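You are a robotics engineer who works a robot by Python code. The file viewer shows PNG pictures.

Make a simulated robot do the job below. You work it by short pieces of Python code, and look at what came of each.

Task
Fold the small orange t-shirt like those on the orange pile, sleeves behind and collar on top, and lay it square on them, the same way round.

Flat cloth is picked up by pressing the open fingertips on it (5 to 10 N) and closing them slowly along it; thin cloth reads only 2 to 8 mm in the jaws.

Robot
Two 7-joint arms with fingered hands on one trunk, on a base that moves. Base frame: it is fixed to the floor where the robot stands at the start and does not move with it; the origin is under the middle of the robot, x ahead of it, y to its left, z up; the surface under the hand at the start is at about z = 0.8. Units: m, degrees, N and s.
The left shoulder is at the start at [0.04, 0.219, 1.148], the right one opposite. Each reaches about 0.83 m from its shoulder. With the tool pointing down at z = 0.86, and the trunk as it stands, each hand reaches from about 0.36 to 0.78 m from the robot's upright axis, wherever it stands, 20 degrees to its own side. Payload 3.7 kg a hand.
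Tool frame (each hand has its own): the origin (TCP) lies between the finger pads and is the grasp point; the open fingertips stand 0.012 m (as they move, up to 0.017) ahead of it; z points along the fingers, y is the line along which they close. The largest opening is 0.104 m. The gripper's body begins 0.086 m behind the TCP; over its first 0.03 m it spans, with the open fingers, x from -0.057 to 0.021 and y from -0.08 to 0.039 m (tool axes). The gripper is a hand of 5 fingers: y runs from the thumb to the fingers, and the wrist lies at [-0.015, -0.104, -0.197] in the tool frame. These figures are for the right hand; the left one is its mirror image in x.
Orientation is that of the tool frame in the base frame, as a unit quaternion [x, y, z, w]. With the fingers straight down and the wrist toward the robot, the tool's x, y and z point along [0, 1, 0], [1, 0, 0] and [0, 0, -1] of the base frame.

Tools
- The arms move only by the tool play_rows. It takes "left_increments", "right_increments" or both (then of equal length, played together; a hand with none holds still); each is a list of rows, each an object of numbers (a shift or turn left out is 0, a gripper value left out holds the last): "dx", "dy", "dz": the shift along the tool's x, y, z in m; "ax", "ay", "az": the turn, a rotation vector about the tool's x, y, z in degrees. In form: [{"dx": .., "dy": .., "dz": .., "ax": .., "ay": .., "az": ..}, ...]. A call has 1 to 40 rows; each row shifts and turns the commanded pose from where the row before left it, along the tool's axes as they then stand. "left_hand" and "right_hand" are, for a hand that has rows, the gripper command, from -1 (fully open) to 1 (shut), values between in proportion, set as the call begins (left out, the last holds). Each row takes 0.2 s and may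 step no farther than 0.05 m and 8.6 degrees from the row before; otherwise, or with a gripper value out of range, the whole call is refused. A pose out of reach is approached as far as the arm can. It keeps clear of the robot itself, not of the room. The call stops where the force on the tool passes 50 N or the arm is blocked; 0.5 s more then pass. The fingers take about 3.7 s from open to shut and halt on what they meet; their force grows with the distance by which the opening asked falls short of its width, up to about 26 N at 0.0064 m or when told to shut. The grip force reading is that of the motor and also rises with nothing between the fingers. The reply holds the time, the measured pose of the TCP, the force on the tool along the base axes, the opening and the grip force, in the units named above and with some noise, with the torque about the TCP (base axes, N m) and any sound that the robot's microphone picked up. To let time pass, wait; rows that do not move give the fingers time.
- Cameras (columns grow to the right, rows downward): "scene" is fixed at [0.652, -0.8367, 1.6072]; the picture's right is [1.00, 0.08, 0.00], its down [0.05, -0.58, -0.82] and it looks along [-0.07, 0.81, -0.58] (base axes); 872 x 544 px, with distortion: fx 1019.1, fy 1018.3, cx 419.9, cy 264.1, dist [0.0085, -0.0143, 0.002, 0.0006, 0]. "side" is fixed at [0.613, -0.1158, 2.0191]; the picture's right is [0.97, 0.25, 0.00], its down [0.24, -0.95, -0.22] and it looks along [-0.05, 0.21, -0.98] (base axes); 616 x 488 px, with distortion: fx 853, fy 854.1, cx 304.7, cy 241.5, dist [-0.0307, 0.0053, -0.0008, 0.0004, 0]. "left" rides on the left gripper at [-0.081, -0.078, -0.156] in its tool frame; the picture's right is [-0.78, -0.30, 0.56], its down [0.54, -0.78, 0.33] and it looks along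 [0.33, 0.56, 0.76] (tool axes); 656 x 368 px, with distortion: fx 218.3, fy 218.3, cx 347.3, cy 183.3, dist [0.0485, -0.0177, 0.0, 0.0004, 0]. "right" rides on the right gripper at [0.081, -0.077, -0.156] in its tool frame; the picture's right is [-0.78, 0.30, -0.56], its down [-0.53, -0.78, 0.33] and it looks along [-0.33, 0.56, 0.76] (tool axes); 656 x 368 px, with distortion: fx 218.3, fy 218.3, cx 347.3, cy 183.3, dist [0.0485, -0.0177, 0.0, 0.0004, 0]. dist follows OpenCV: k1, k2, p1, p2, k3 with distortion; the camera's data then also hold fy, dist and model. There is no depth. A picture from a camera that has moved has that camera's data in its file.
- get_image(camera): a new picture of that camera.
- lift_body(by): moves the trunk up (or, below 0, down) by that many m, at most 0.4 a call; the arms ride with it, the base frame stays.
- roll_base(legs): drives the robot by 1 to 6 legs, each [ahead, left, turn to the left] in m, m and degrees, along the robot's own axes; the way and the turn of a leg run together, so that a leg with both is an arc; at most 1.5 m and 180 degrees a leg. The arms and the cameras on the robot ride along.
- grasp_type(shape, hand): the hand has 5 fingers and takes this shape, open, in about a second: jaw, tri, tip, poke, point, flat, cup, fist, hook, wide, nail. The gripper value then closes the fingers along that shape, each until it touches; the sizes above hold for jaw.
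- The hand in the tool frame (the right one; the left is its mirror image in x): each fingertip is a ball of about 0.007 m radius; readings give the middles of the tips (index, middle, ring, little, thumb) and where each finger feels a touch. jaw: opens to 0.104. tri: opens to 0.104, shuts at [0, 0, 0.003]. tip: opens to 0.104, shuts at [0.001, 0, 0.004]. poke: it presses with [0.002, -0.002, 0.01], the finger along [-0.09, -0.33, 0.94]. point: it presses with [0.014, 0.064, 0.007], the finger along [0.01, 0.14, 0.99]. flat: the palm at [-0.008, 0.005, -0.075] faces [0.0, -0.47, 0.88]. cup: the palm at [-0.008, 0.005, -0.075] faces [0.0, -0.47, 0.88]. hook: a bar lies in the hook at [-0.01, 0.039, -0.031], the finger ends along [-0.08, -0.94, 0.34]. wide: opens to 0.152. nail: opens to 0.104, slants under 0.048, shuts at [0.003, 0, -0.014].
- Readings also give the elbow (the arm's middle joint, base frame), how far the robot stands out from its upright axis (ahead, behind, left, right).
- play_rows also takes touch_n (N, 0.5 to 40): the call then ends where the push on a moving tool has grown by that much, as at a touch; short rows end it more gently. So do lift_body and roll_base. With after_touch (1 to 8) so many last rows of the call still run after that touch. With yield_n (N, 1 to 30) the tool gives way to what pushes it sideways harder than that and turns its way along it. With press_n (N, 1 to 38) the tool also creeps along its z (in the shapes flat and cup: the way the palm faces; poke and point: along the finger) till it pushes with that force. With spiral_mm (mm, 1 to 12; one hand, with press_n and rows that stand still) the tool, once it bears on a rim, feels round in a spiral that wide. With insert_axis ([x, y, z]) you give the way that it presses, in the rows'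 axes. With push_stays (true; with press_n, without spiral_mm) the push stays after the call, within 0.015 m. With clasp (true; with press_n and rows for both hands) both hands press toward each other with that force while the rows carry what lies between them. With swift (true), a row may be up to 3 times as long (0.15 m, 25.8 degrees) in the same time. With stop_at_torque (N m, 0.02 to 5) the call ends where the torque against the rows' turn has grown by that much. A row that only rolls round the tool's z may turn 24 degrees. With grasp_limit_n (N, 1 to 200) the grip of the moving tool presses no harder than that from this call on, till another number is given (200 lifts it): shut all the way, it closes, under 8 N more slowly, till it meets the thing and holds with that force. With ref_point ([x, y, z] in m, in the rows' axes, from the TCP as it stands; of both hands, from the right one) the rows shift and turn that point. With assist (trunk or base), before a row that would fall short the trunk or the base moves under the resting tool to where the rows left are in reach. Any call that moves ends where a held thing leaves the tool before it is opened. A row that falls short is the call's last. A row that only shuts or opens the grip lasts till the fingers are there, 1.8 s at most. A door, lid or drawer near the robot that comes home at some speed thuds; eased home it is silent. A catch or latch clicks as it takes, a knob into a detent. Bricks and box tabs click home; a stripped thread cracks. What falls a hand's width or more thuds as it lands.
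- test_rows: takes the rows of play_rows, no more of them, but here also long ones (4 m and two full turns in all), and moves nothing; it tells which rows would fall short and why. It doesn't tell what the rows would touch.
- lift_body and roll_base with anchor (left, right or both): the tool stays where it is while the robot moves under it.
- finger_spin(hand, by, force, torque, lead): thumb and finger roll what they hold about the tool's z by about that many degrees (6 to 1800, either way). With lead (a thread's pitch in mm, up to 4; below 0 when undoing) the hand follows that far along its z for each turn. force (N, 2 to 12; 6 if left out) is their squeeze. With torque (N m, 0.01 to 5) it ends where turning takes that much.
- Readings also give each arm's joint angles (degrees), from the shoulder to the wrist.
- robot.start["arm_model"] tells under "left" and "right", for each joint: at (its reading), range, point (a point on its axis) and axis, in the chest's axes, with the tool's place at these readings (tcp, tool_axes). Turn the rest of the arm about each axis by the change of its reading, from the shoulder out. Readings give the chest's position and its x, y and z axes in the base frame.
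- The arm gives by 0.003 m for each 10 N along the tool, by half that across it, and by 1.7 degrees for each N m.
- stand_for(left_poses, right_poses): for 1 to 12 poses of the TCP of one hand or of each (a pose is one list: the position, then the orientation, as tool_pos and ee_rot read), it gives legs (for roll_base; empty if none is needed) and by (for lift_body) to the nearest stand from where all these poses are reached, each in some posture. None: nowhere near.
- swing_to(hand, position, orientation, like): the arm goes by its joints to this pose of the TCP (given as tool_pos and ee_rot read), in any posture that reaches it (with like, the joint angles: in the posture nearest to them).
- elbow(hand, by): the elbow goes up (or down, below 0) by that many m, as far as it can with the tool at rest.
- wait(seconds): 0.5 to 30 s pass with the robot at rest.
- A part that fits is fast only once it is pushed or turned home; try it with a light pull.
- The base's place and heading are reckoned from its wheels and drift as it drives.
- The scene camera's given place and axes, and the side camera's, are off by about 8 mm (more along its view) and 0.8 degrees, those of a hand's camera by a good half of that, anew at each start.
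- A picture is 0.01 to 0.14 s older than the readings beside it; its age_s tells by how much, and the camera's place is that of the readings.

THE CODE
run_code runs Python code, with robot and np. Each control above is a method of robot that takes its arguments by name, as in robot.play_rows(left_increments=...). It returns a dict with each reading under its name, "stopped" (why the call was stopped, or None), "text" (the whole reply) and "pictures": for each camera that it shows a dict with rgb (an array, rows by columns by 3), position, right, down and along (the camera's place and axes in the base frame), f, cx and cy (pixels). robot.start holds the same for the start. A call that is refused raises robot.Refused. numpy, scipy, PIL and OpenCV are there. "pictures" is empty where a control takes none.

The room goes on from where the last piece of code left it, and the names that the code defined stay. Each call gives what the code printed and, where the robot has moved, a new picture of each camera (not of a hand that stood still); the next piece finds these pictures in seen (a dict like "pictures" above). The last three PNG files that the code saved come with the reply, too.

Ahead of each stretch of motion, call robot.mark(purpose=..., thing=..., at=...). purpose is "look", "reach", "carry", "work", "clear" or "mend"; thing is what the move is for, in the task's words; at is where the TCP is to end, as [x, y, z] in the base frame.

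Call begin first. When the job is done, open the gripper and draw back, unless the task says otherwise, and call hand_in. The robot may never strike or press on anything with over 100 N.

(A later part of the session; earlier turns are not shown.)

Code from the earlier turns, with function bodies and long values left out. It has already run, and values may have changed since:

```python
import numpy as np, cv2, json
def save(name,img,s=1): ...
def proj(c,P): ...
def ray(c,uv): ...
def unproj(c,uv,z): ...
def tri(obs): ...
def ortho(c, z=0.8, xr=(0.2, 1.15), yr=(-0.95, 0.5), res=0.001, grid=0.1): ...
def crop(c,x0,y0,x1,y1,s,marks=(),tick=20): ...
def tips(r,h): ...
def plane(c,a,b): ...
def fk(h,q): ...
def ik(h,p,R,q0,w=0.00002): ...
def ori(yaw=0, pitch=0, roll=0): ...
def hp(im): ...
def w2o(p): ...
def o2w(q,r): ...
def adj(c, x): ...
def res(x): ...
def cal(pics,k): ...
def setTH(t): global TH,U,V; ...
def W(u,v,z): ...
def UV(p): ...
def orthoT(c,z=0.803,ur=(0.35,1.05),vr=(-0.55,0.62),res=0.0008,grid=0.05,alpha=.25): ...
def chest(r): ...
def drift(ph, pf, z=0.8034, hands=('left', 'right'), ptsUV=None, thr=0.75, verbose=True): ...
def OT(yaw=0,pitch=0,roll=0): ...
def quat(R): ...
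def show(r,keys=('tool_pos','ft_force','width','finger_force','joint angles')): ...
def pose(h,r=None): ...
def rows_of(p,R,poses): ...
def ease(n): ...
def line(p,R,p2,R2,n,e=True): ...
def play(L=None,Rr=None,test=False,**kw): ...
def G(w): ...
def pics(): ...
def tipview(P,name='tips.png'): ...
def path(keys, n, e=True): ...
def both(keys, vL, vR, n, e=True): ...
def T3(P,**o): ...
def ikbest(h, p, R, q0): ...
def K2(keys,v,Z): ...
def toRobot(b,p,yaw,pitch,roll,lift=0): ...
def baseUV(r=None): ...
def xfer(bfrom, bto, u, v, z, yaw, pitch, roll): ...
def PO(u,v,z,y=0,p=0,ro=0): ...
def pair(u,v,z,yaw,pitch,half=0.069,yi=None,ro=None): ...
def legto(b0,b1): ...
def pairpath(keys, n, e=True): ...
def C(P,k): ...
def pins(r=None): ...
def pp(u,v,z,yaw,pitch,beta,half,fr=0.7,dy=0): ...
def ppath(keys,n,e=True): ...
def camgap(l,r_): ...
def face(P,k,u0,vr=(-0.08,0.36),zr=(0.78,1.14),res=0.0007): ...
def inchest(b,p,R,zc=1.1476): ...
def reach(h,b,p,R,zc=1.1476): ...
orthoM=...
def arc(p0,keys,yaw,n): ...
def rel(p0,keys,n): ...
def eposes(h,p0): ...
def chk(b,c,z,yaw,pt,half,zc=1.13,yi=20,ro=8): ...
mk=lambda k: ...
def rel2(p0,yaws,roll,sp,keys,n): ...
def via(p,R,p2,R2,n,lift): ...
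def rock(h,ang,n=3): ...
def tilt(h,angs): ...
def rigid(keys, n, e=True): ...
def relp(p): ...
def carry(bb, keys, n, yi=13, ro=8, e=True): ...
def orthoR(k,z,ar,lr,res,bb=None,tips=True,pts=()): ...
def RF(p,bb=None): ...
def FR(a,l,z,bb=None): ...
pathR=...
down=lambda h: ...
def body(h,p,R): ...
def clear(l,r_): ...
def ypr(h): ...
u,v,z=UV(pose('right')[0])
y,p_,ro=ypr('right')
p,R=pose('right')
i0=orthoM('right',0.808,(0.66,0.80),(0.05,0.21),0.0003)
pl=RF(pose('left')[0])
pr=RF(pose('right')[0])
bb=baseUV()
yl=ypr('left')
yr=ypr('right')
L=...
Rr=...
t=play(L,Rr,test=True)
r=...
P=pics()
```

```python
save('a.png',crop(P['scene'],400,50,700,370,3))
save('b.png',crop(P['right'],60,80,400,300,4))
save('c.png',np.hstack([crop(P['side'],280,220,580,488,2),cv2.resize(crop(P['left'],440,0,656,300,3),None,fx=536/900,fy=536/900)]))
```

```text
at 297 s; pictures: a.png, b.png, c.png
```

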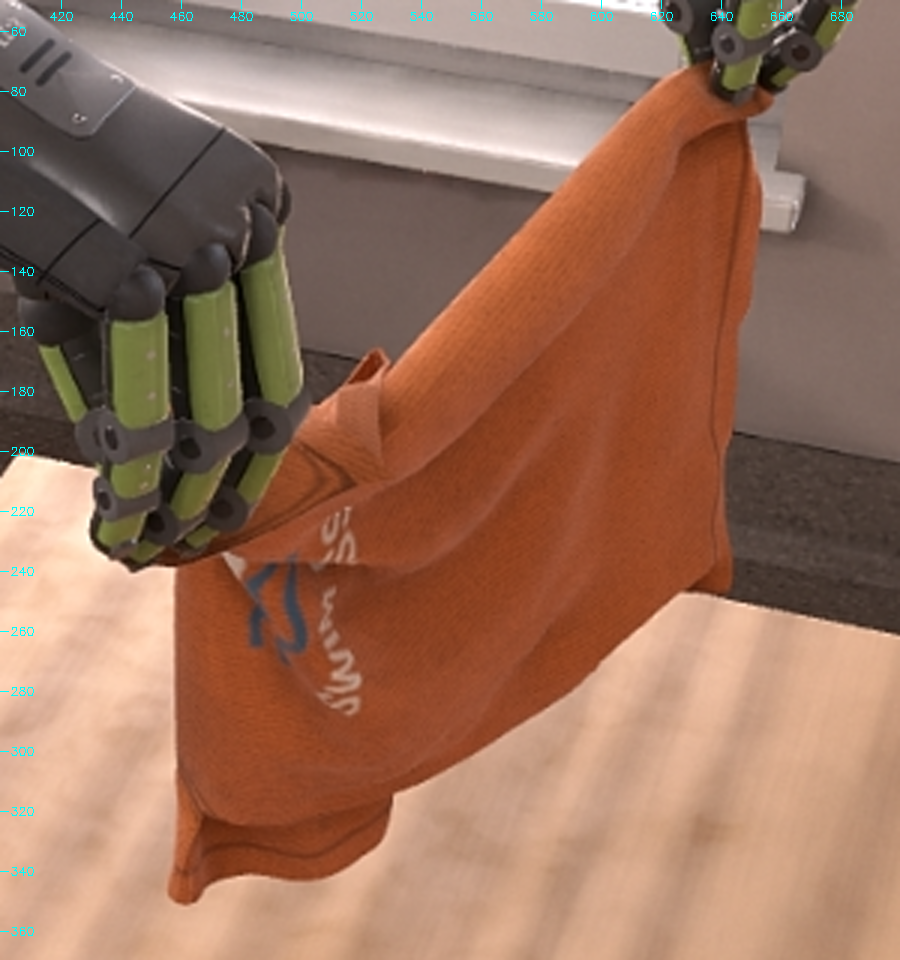

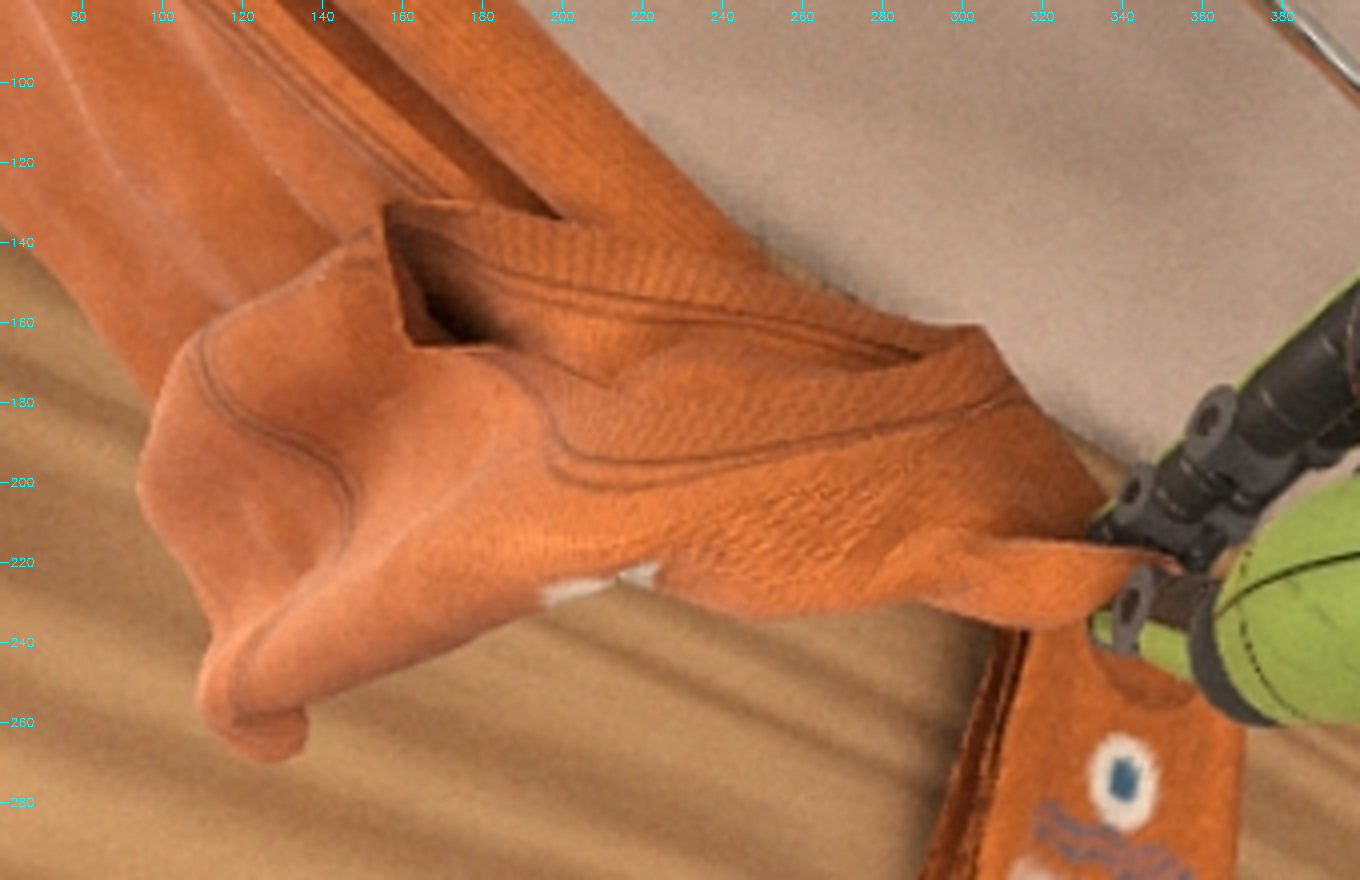

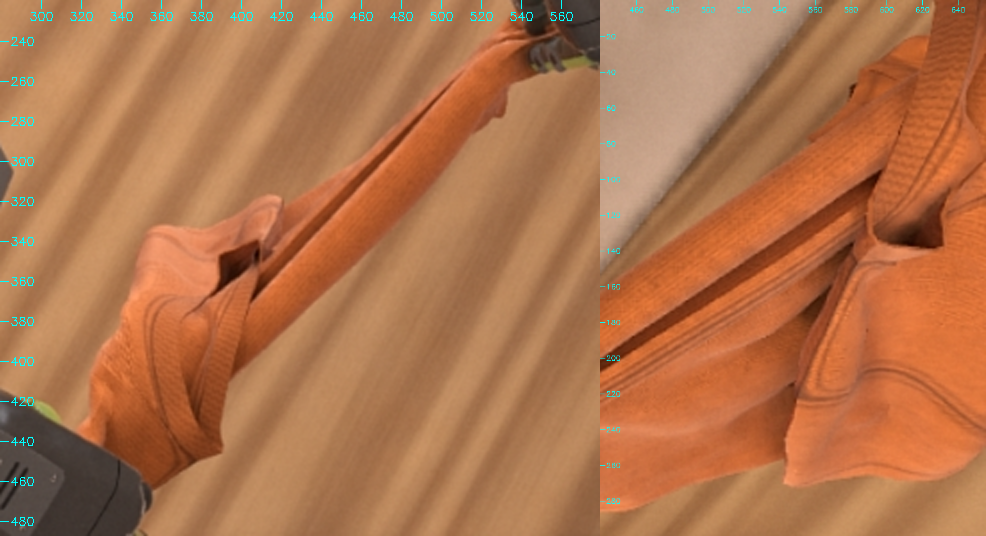

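```python
pl=RF(pose('left')[0]);pr=RF(pose('right')[0]);bb=baseUV()
yl=ypr('left');yr=ypr('right')
robot.mark(purpose='mend',thing='small orange t-shirt: slide the collar end off the top edge',at=FR(0.46,-0.07,1.09).round(3).tolist())
L=pathR([(0,*pl,yl[0]-bb[2],yl[1],yl[2]),(1,0.51,0.195,1.235,-12,28,0)],10)
Rr=pathR([(0,*pr,yr[0]-bb[2],yr[1],yr[2]),(1,0.46,-0.075,1.095,68,10,0)],10)
print([round(np.linalg.norm(a[0]-b[0]),3) for a,b in zip(L,Rr)]);print([round(clear(a,b),3) for a,b in zip(L,Rr)])
t=play(L,Rr,test=True)
if 'every row is in reach' in t['text']:
    r=play(L,Rr)
P=pics()
save('c.png',np.vstack([P['left']['rgb'],P['right']['rgb']]),1.5)
```

```text
[np.float64(0.317), np.float64(0.313), np.float64(0.309), np.float64(0.306), np.float64(0.304), np.float64(0.303), np.float64(0.303), np.float64(0.305), np.float64(0.307), np.float64(0.308)]
[np.float64(0.154), np.float64(0.163), np.float64(0.174), np.float64(0.188), np.float64(0.202), np.float64(0.217), np.float64(0.231), np.float64(0.231), np.float64(0.232), np.float64(0.232)]
every row is in reach
left fingertips at the last pose, as now bent (base frame): [[0.796, 0.075, 1.232], [0.811, 0.086, 1.232], [0.818, 0.1, 1.235], [0.825, 0.114, 1.246], [0.794, 0.092, 1.226]]
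right fingertips at the last pose, as now bent (base frame): [[0.606, -0.106, 1.091], [0.618, -0.118, 1.091], [0.622, -0.138, 1.095], [0.63, -0.15, 1.107], [0.6, -0.12, 1.09]]
t 299.8 stopped None
left uvz [0.7469 0.2911 1.2348] ypr [-30.3  27.7  -0. ] F [-1.3 -0.6 -0.7] w 0.0 gf 25.8 q [92, 46, -41, 112, 61, -92, 41]
right uvz [0.6154 0.0514 1.0957] ypr [49.4 10.2 -0.2] F [0.8 1.1 0.9] w 0.0 gf 25.7 q [98, 47, -72, 105, 107, -64, -7]
at 300 s; pictures: scene, right, left, side, c.png
```

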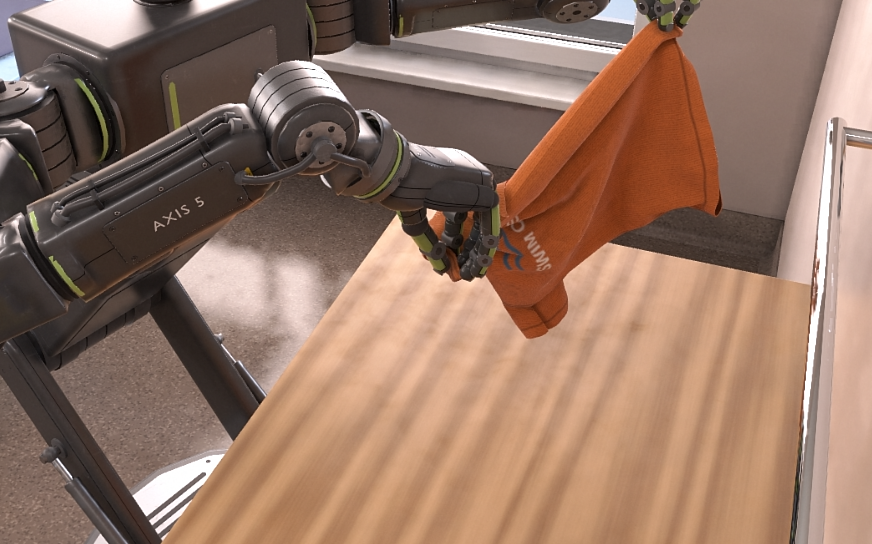

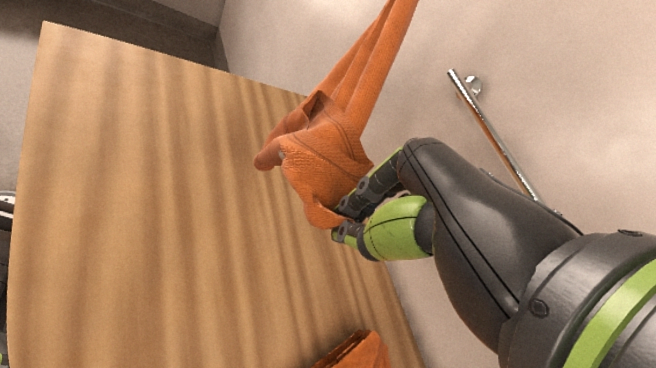

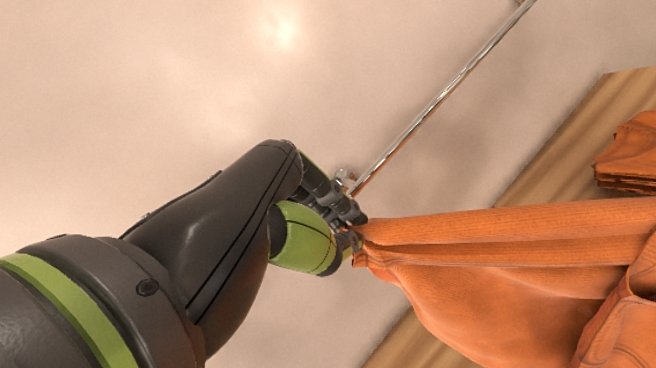

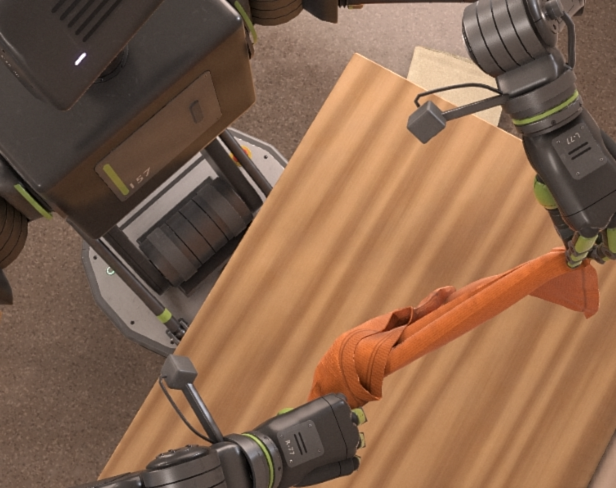

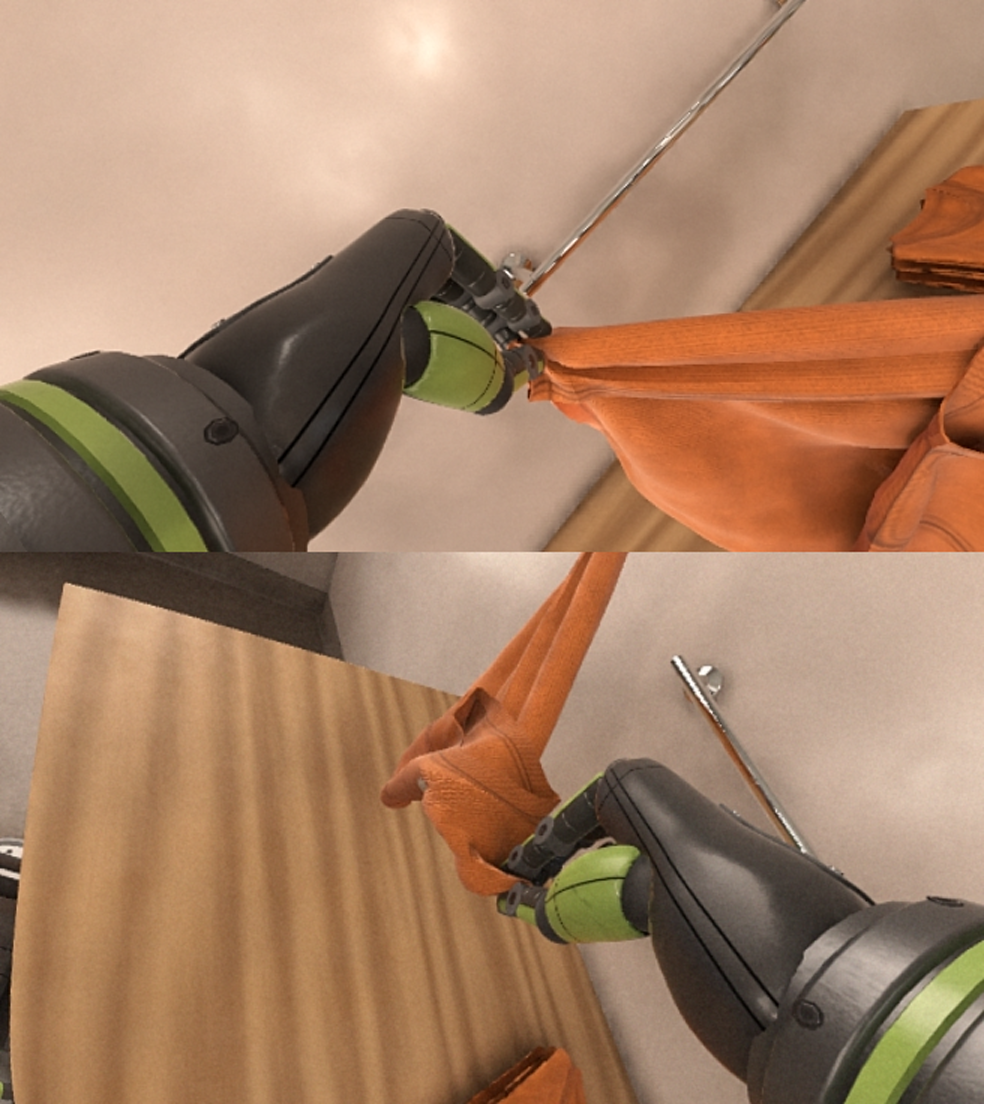

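```python
pl,Rl=pose('left');pr,Rr_=pose('right');d=(pr-pl)/np.linalg.norm(pr-pl)
robot.mark(purpose='mend',thing='small orange t-shirt: pull the top edge straight',at=(pr+0.05*d).round(3).tolist())
Rr=line(pr,Rr_,pr+0.05*d,OT(35,10,0),8,e=False)
r=play(Rr=Rr,touch_n=2.5)
print(np.linalg.norm(pose('left')[0]-pose('right')[0]))
P=pics()
save('a.png',crop(P['scene'],380,0,760,380,2.5))
save('b.png',crop(P['right'],160,0,460,280,3))
```

```text
t 302.7 stopped stopped in row 8 (right hand): the force on the tool changed by as much as was asked; the commanded pose now lies on the row's line, as far along as the tool got
left uvz [0.7466 0.2905 1.2337] ypr [-30.3  27.7  -0. ] F [-1.5 -2.  -1.4] w 0.0 gf 26.4 q [92, 46, -42, 113, 61, -92, 41]
right uvz [0.5947 0.0152 1.0745] ypr [35.5 10.1 -0.1] F [1.7 2.3 1.6] w 0.0 gf 25.9 q [99, 56, -76, 115, 98, -60, 8]
0.35246947385553834
at 303 s; pictures: scene, right, side, a.png, b.png
```

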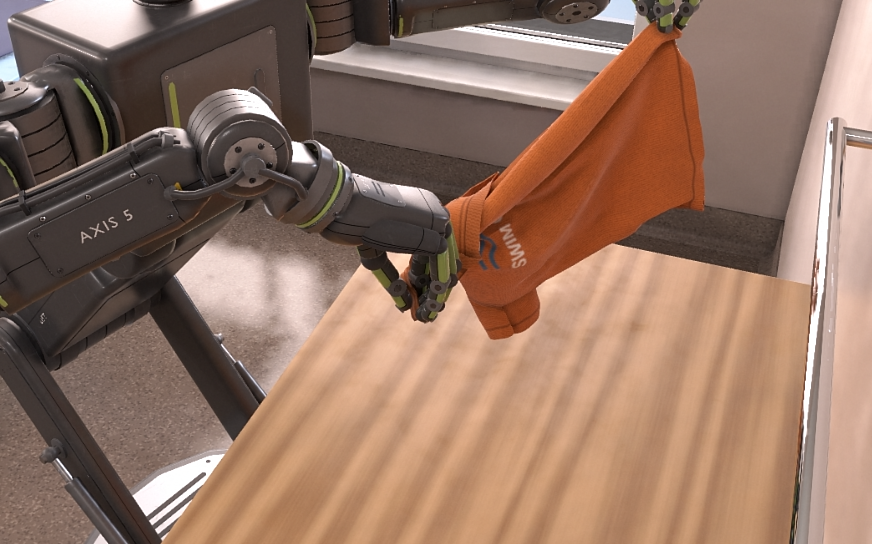

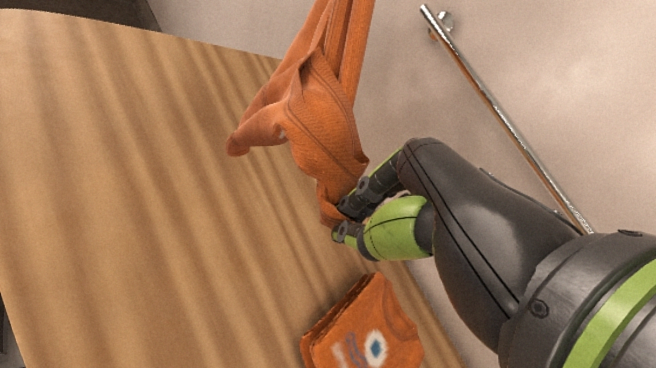

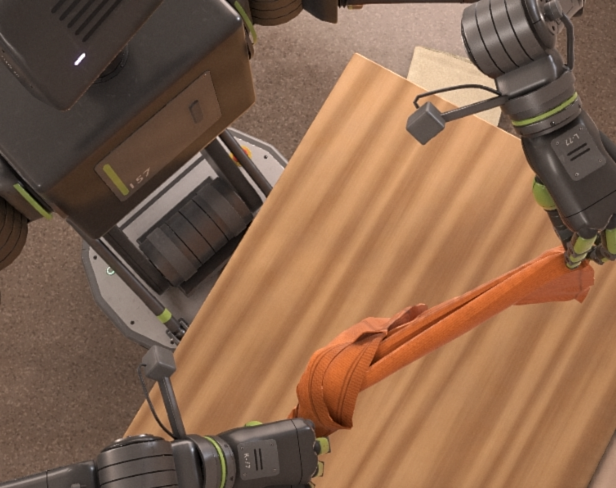

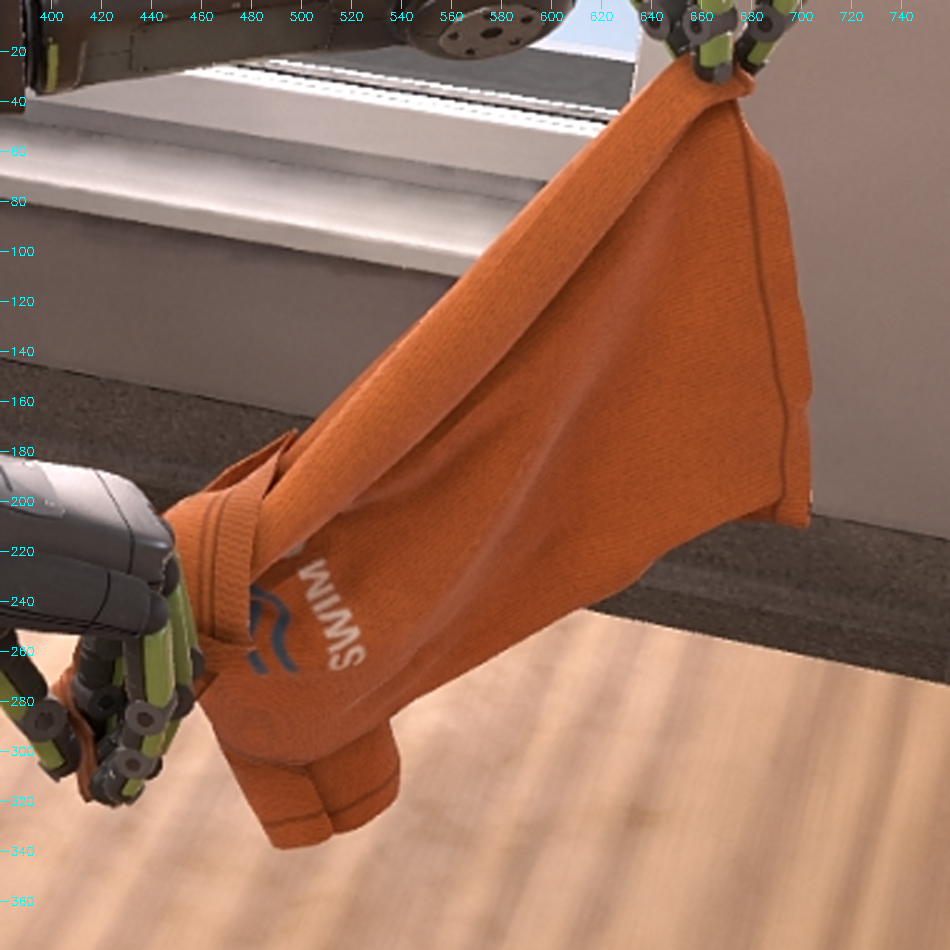

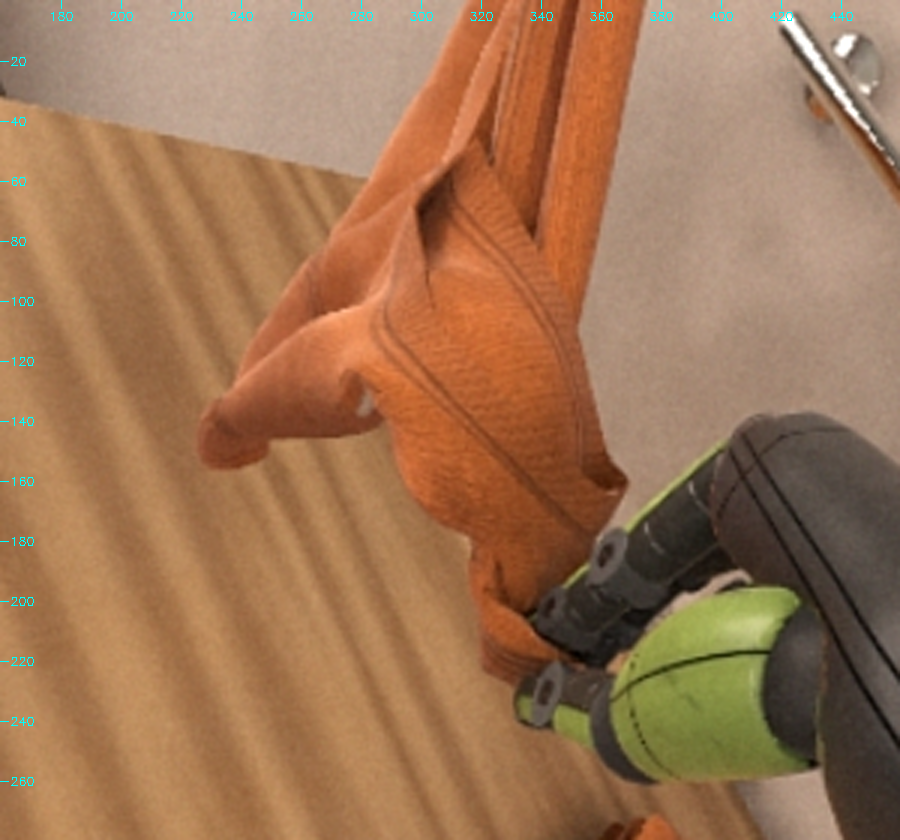

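```python
T3(P,scene=(505,336),right=(237,152));T3(P,scene=(703,209),side=(590,300))
pl=RF(pose('left')[0]);pr=RF(pose('right')[0]);bb=baseUV();print(pl,pr)
yl=ypr('left');yr=ypr('right')
L=pathR([(0,*pl,yl[0]-bb[2],yl[1],yl[2]),(1.2,0.41,0.25,1.13,-8,12,0),(2,0.43,0.245,1.035,-8,10,0),(3,0.52,0.24,0.93,-8,10,0),(4,0.585,0.235,0.845,-8,12,0)],26)
Rr=pathR([(0,*pr,yr[0]-bb[2],yr[1],yr[2]),(1.2,0.42,-0.06,1.11,68,8,0),(2,0.45,-0.06,1.03,76,6,0),(3,0.55,-0.05,0.935,86,5,0),(4,0.625,-0.04,0.855,92,5,0)],26)
print([round(np.linalg.norm(a[0]-b[0]),3) for a,b in zip(L,Rr)]);print(min(round(clear(a,b),3) for a,b in zip(L,Rr)))
t=play(L,Rr,test=True);print(UV(L[-1][0]),UV(Rr[-1][0]))
```

```text
[0.6396 0.199  0.8862] [[-1.4, 1.5], [0.5, -1.3]]
[0.82   0.3192 1.0254] [[3.9, -0.4], [-3.4, -1.0]]
[0.50911737 0.19371235 1.2337    ] [ 0.45237975 -0.11559483  1.0745    ]
[np.float64(0.346), np.float64(0.339), np.float64(0.332), np.float64(0.326), np.float64(0.321), np.float64(0.317), np.float64(0.314), np.float64(0.312), np.float64(0.311), np.float64(0.31), np.float64(0.309), np.float64(0.307), np.float64(0.306), np.float64(0.304), np.float64(0.301), np.float64(0.298), np.float64(0.295), np.float64(0.293), np.float64(0.29), np.float64(0.288), np.float64(0.286), np.float64(0.284), np.float64(0.282), np.float64(0.281), np.float64(0.279), np.float64(0.278)]
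0.199
every row is in reach
left fingertips at the last pose, as now bent (base frame): [[0.882, 0.066, 0.842], [0.896, 0.08, 0.841], [0.903, 0.093, 0.846], [0.911, 0.104, 0.857], [0.878, 0.083, 0.841]]
right fingertips at the last pose, as now bent (base frame): [[0.758, -0.169, 0.849], [0.773, -0.178, 0.849], [0.785, -0.193, 0.854], [0.799, -0.2, 0.866], [0.757, -0.185, 0.849]]
[0.83168593 0.30556774 0.845     ] [0.78236009 0.03208655 0.855     ]
at 303 s; pictures: scene, side
```

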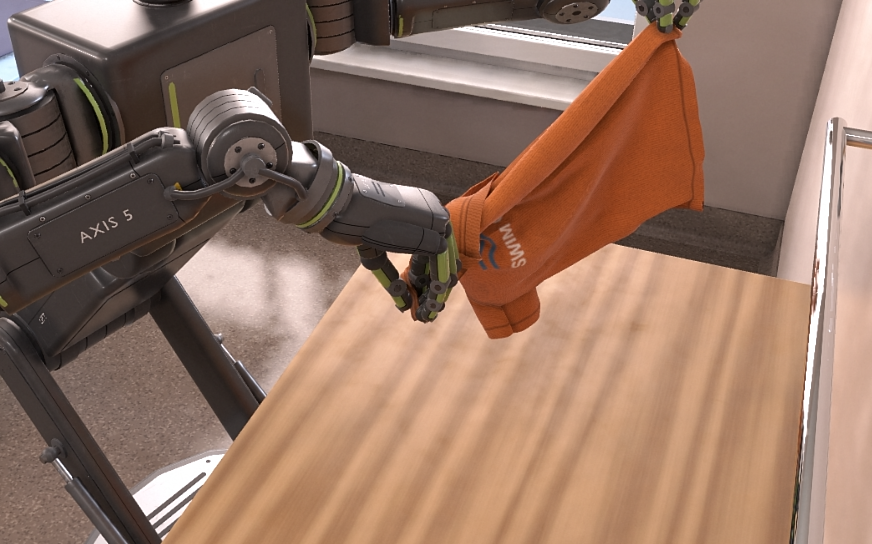

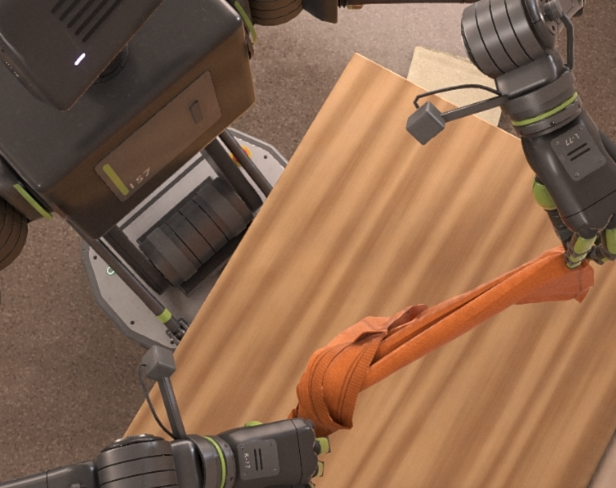

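```python
robot.mark(purpose='mend',thing='small orange t-shirt: lay it down to take the shoulder anew',at=Rr[-1][0].round(3).tolist())
r=play(L[:11],Rr[:11])
P=pics()
save('b.png',crop(P['right'],120,0,460,300,3))
```

```text
t 306.5 stopped None
left uvz [0.6773 0.3713 1.0813] ypr [-26.5  10.5  -0. ] F [-0.  -0.2 -0.2] w 0.0 gf 25.9 q [73, 67, -37, 133, 72, -92, 49]
right uvz [0.5909 0.0748 1.0767] ypr [53.8  6.8  0.1] F [0.5 0.4 0.2] w 0.0 gf 26.0 q [98, 46, -74, 109, 108, -65, -7]
at 307 s; pictures: scene, right, left, side, b.png
```

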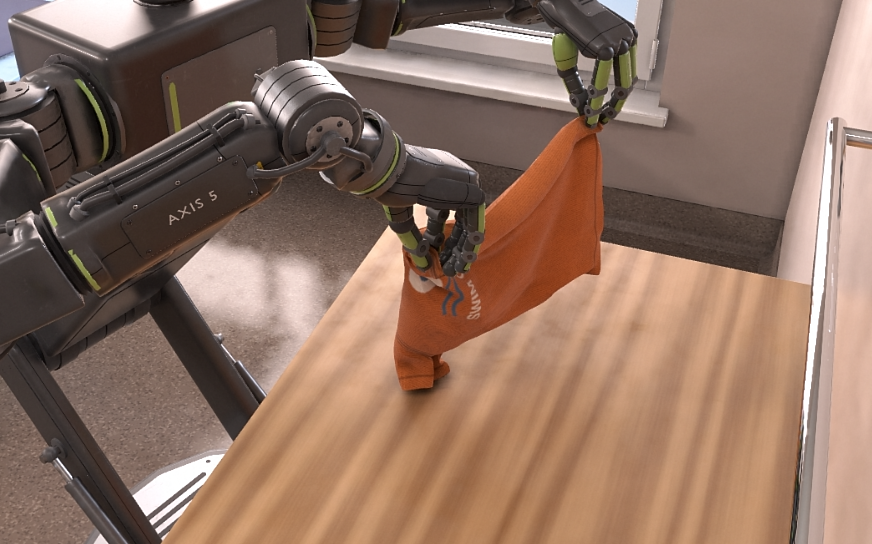

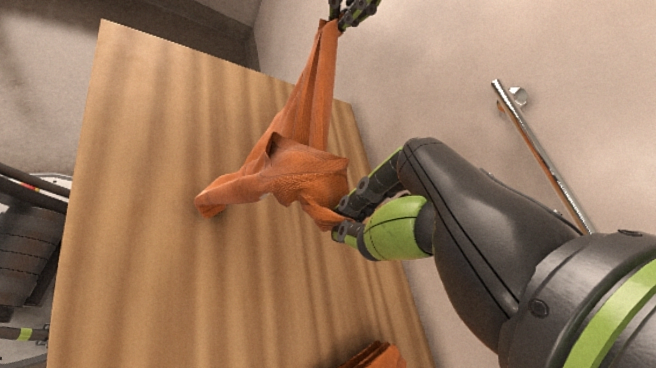

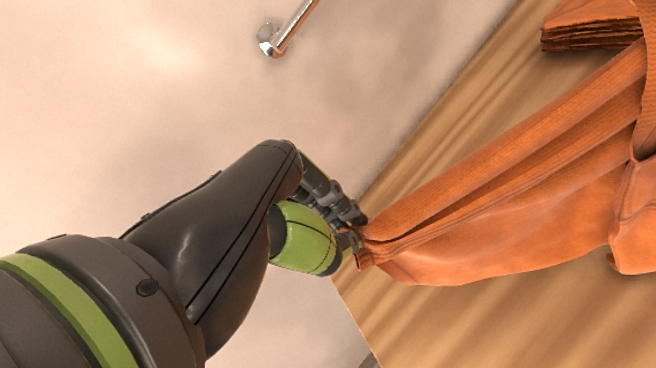

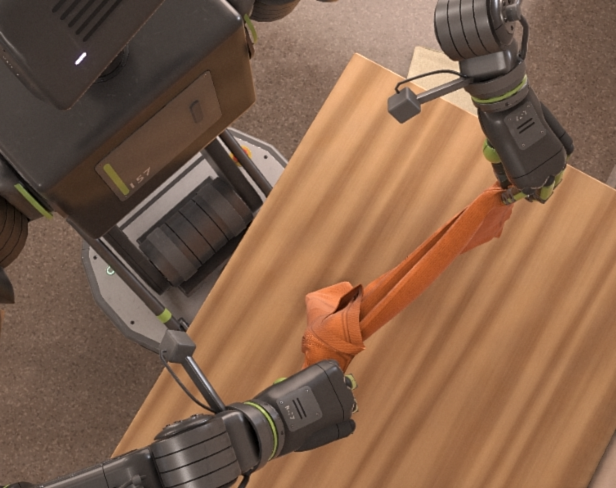

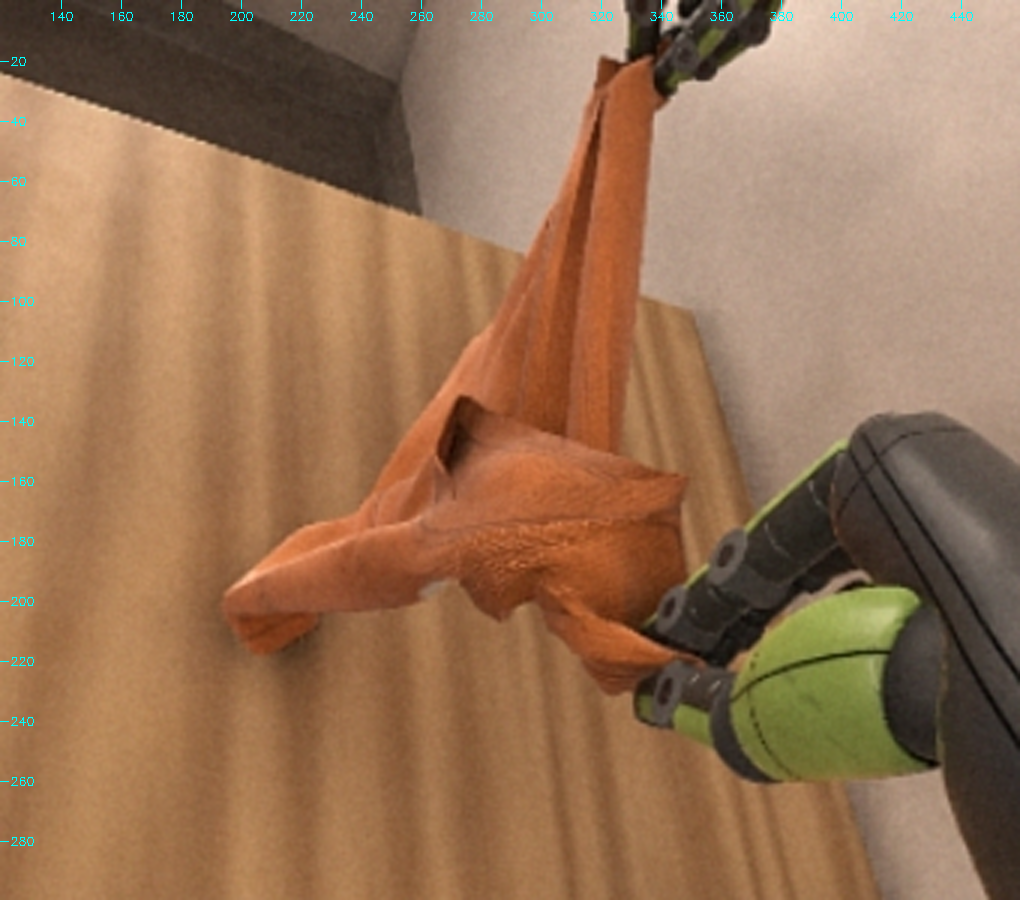

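```python
r=play(L[11:],Rr[11:])
P=pics()
save('a.png',orthoM('side',0.81,(0.45,0.92),(-0.05,0.45),0.0006))
save('b.png',crop(P['right'],80,0,460,300,3))
```

```text
t 310.6 stopped None
left uvz [0.8322 0.306  0.8452] ypr [-26.4  12.2  -0.2] F [-0.4  0.2  0.2] w 0.0 gf 26.3 q [49, 50, -55, 101, 35, -57, 42]
right uvz [0.7838 0.0318 0.8548] ypr [73.7  5.   0.1] F [0.1 0.1 0.6] w 0.0 gf 25.2 q [80, 2, -73, 15, 113, -79, -86]
at 311 s; pictures: scene, right, left, side, a.png, b.png
```

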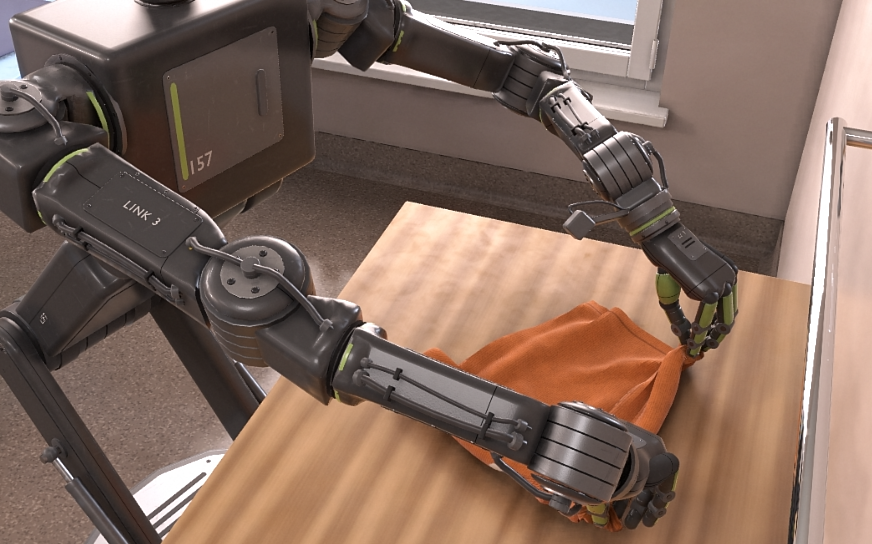

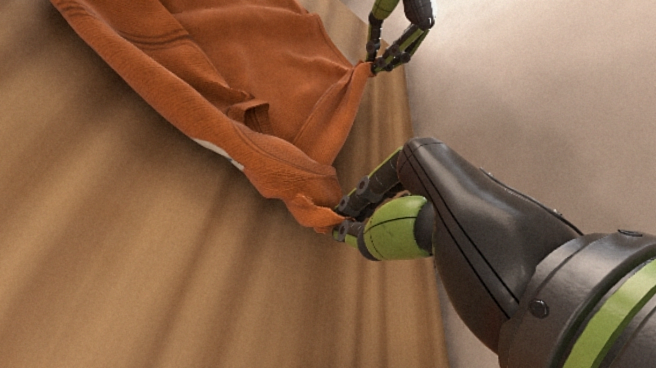

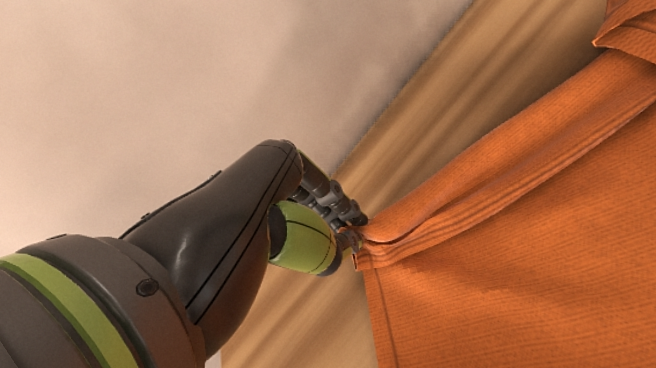

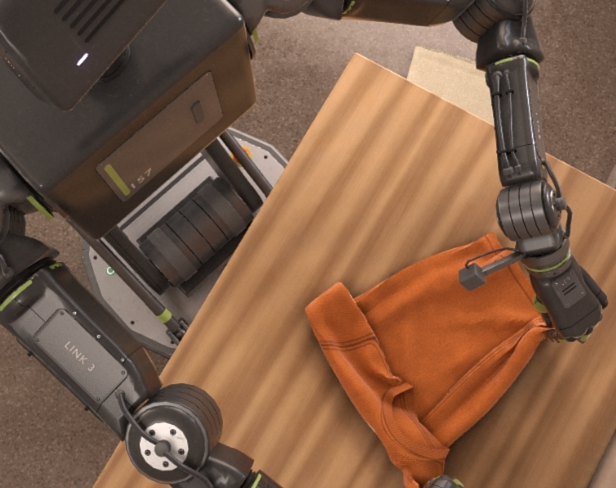

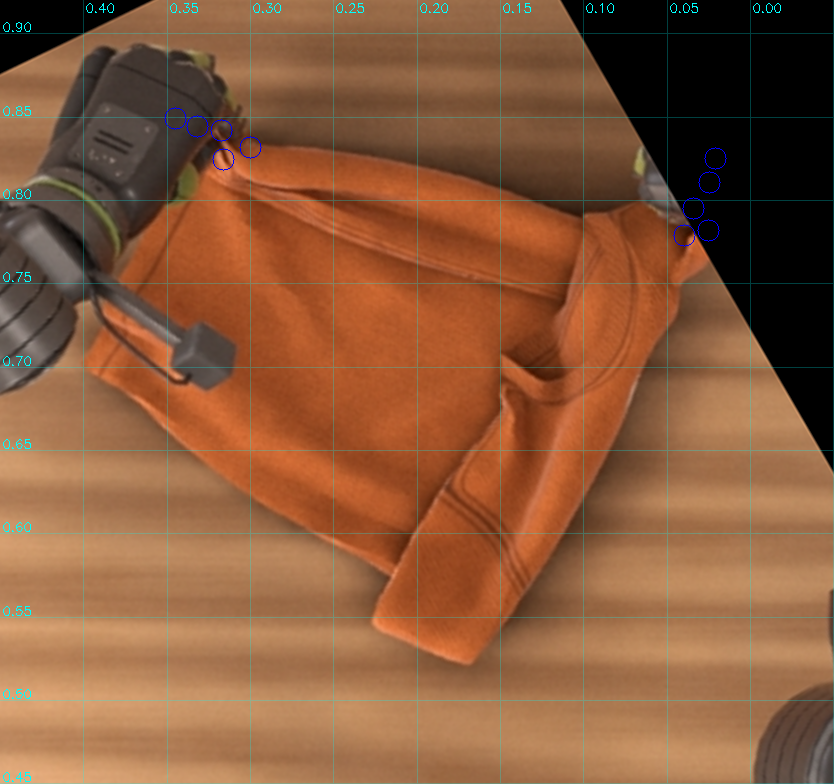

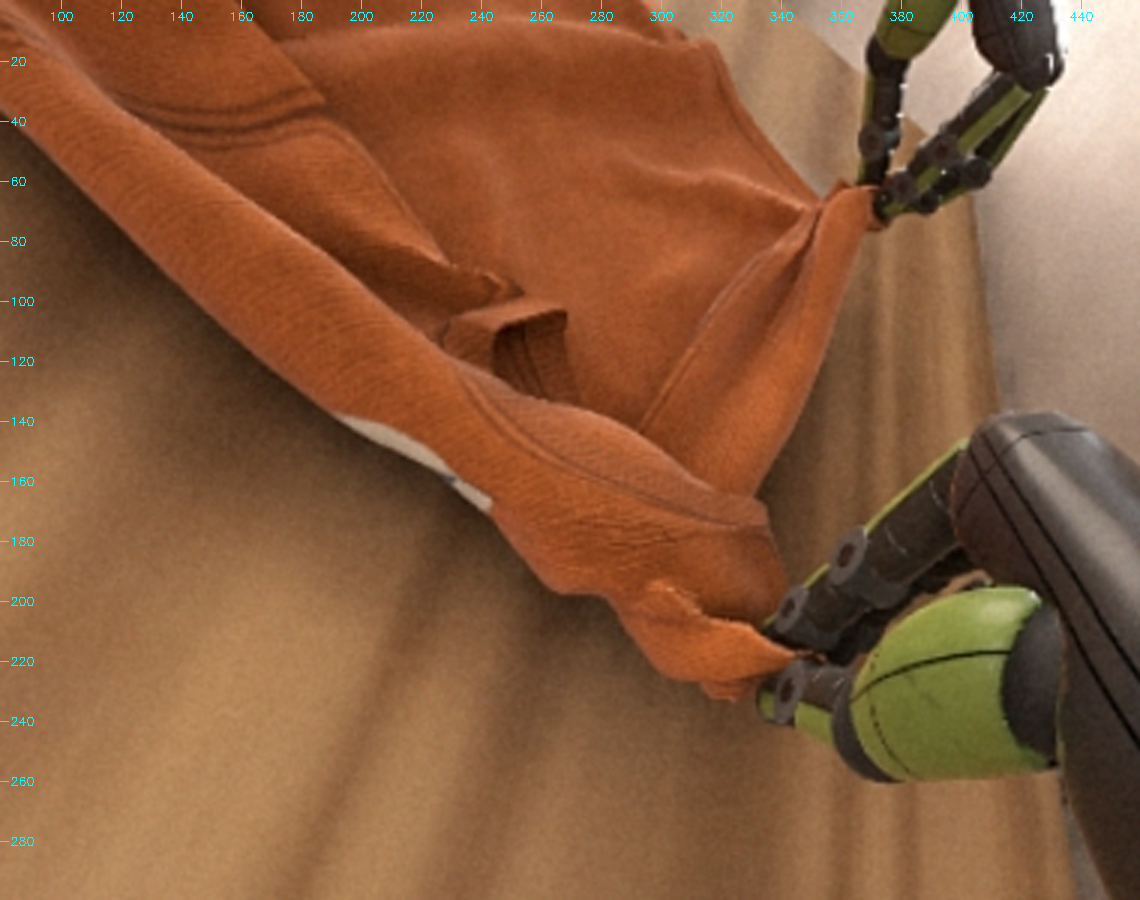

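```python
p,R=pose('right');u,v,z=UV(p)
robot.mark(purpose='mend',thing='small orange t-shirt: let the twisted shoulder corner go',at=W(0.765,0.02,0.885).round(3).tolist())
r=play(Rr=path([(0,u,v,z,73.7,5,0),(1,u,v,0.832,73.7,6,0),(2,u,v,0.832,73.7,6,0)],6),right_hand=G(0.034))
r=play(Rr=path([(0,u,v,0.832,73.7,6,0),(1,u-0.003,v-0.004,0.858,72,6,0),(2,0.755,0.025,0.885,68,5,0)],6))
P=pics()
save('a.png',np.hstack([orthoM('side',0.815,(0.50,0.90),(-0.02,0.28),0.0005),orthoM('right',0.815,(0.50,0.90),(-0.02,0.28),0.0005)]))
save('b.png',crop(P['right'],80,0,460,300,3))
```

```text
t 313.6 stopped None
left uvz [0.8323 0.3063 0.8453] ypr [-26.4  12.1  -0.1] F [-0.2  0.1  0.3] w 0.0 gf 26.0 q [51, 50, -56, 101, 36, -56, 43]
right uvz [0.7821 0.0317 0.832 ] ypr [73.7  5.6  0. ] F [ 0.2 -0.   0.5] w 0.0347 gf 0.0 q [77, -4, -22, 8, 64, -83, -91]
t 315.3 stopped None
left uvz [0.8322 0.3063 0.8452] ypr [-26.4  12.2  -0.2] F [-0.2  0.1  0.5] w 0.0 gf 26.0 q [51, 50, -56, 101, 36, -56, 43]
right uvz [0.754  0.0254 0.8852] ypr [68.   4.7 -0.1] F [0.4 0.  0.6] w 0.0347 gf 0.1 q [63, 7, -25, 52, 66, -92, -63]
at 315 s; pictures: scene, right, side, a.png, b.png
```

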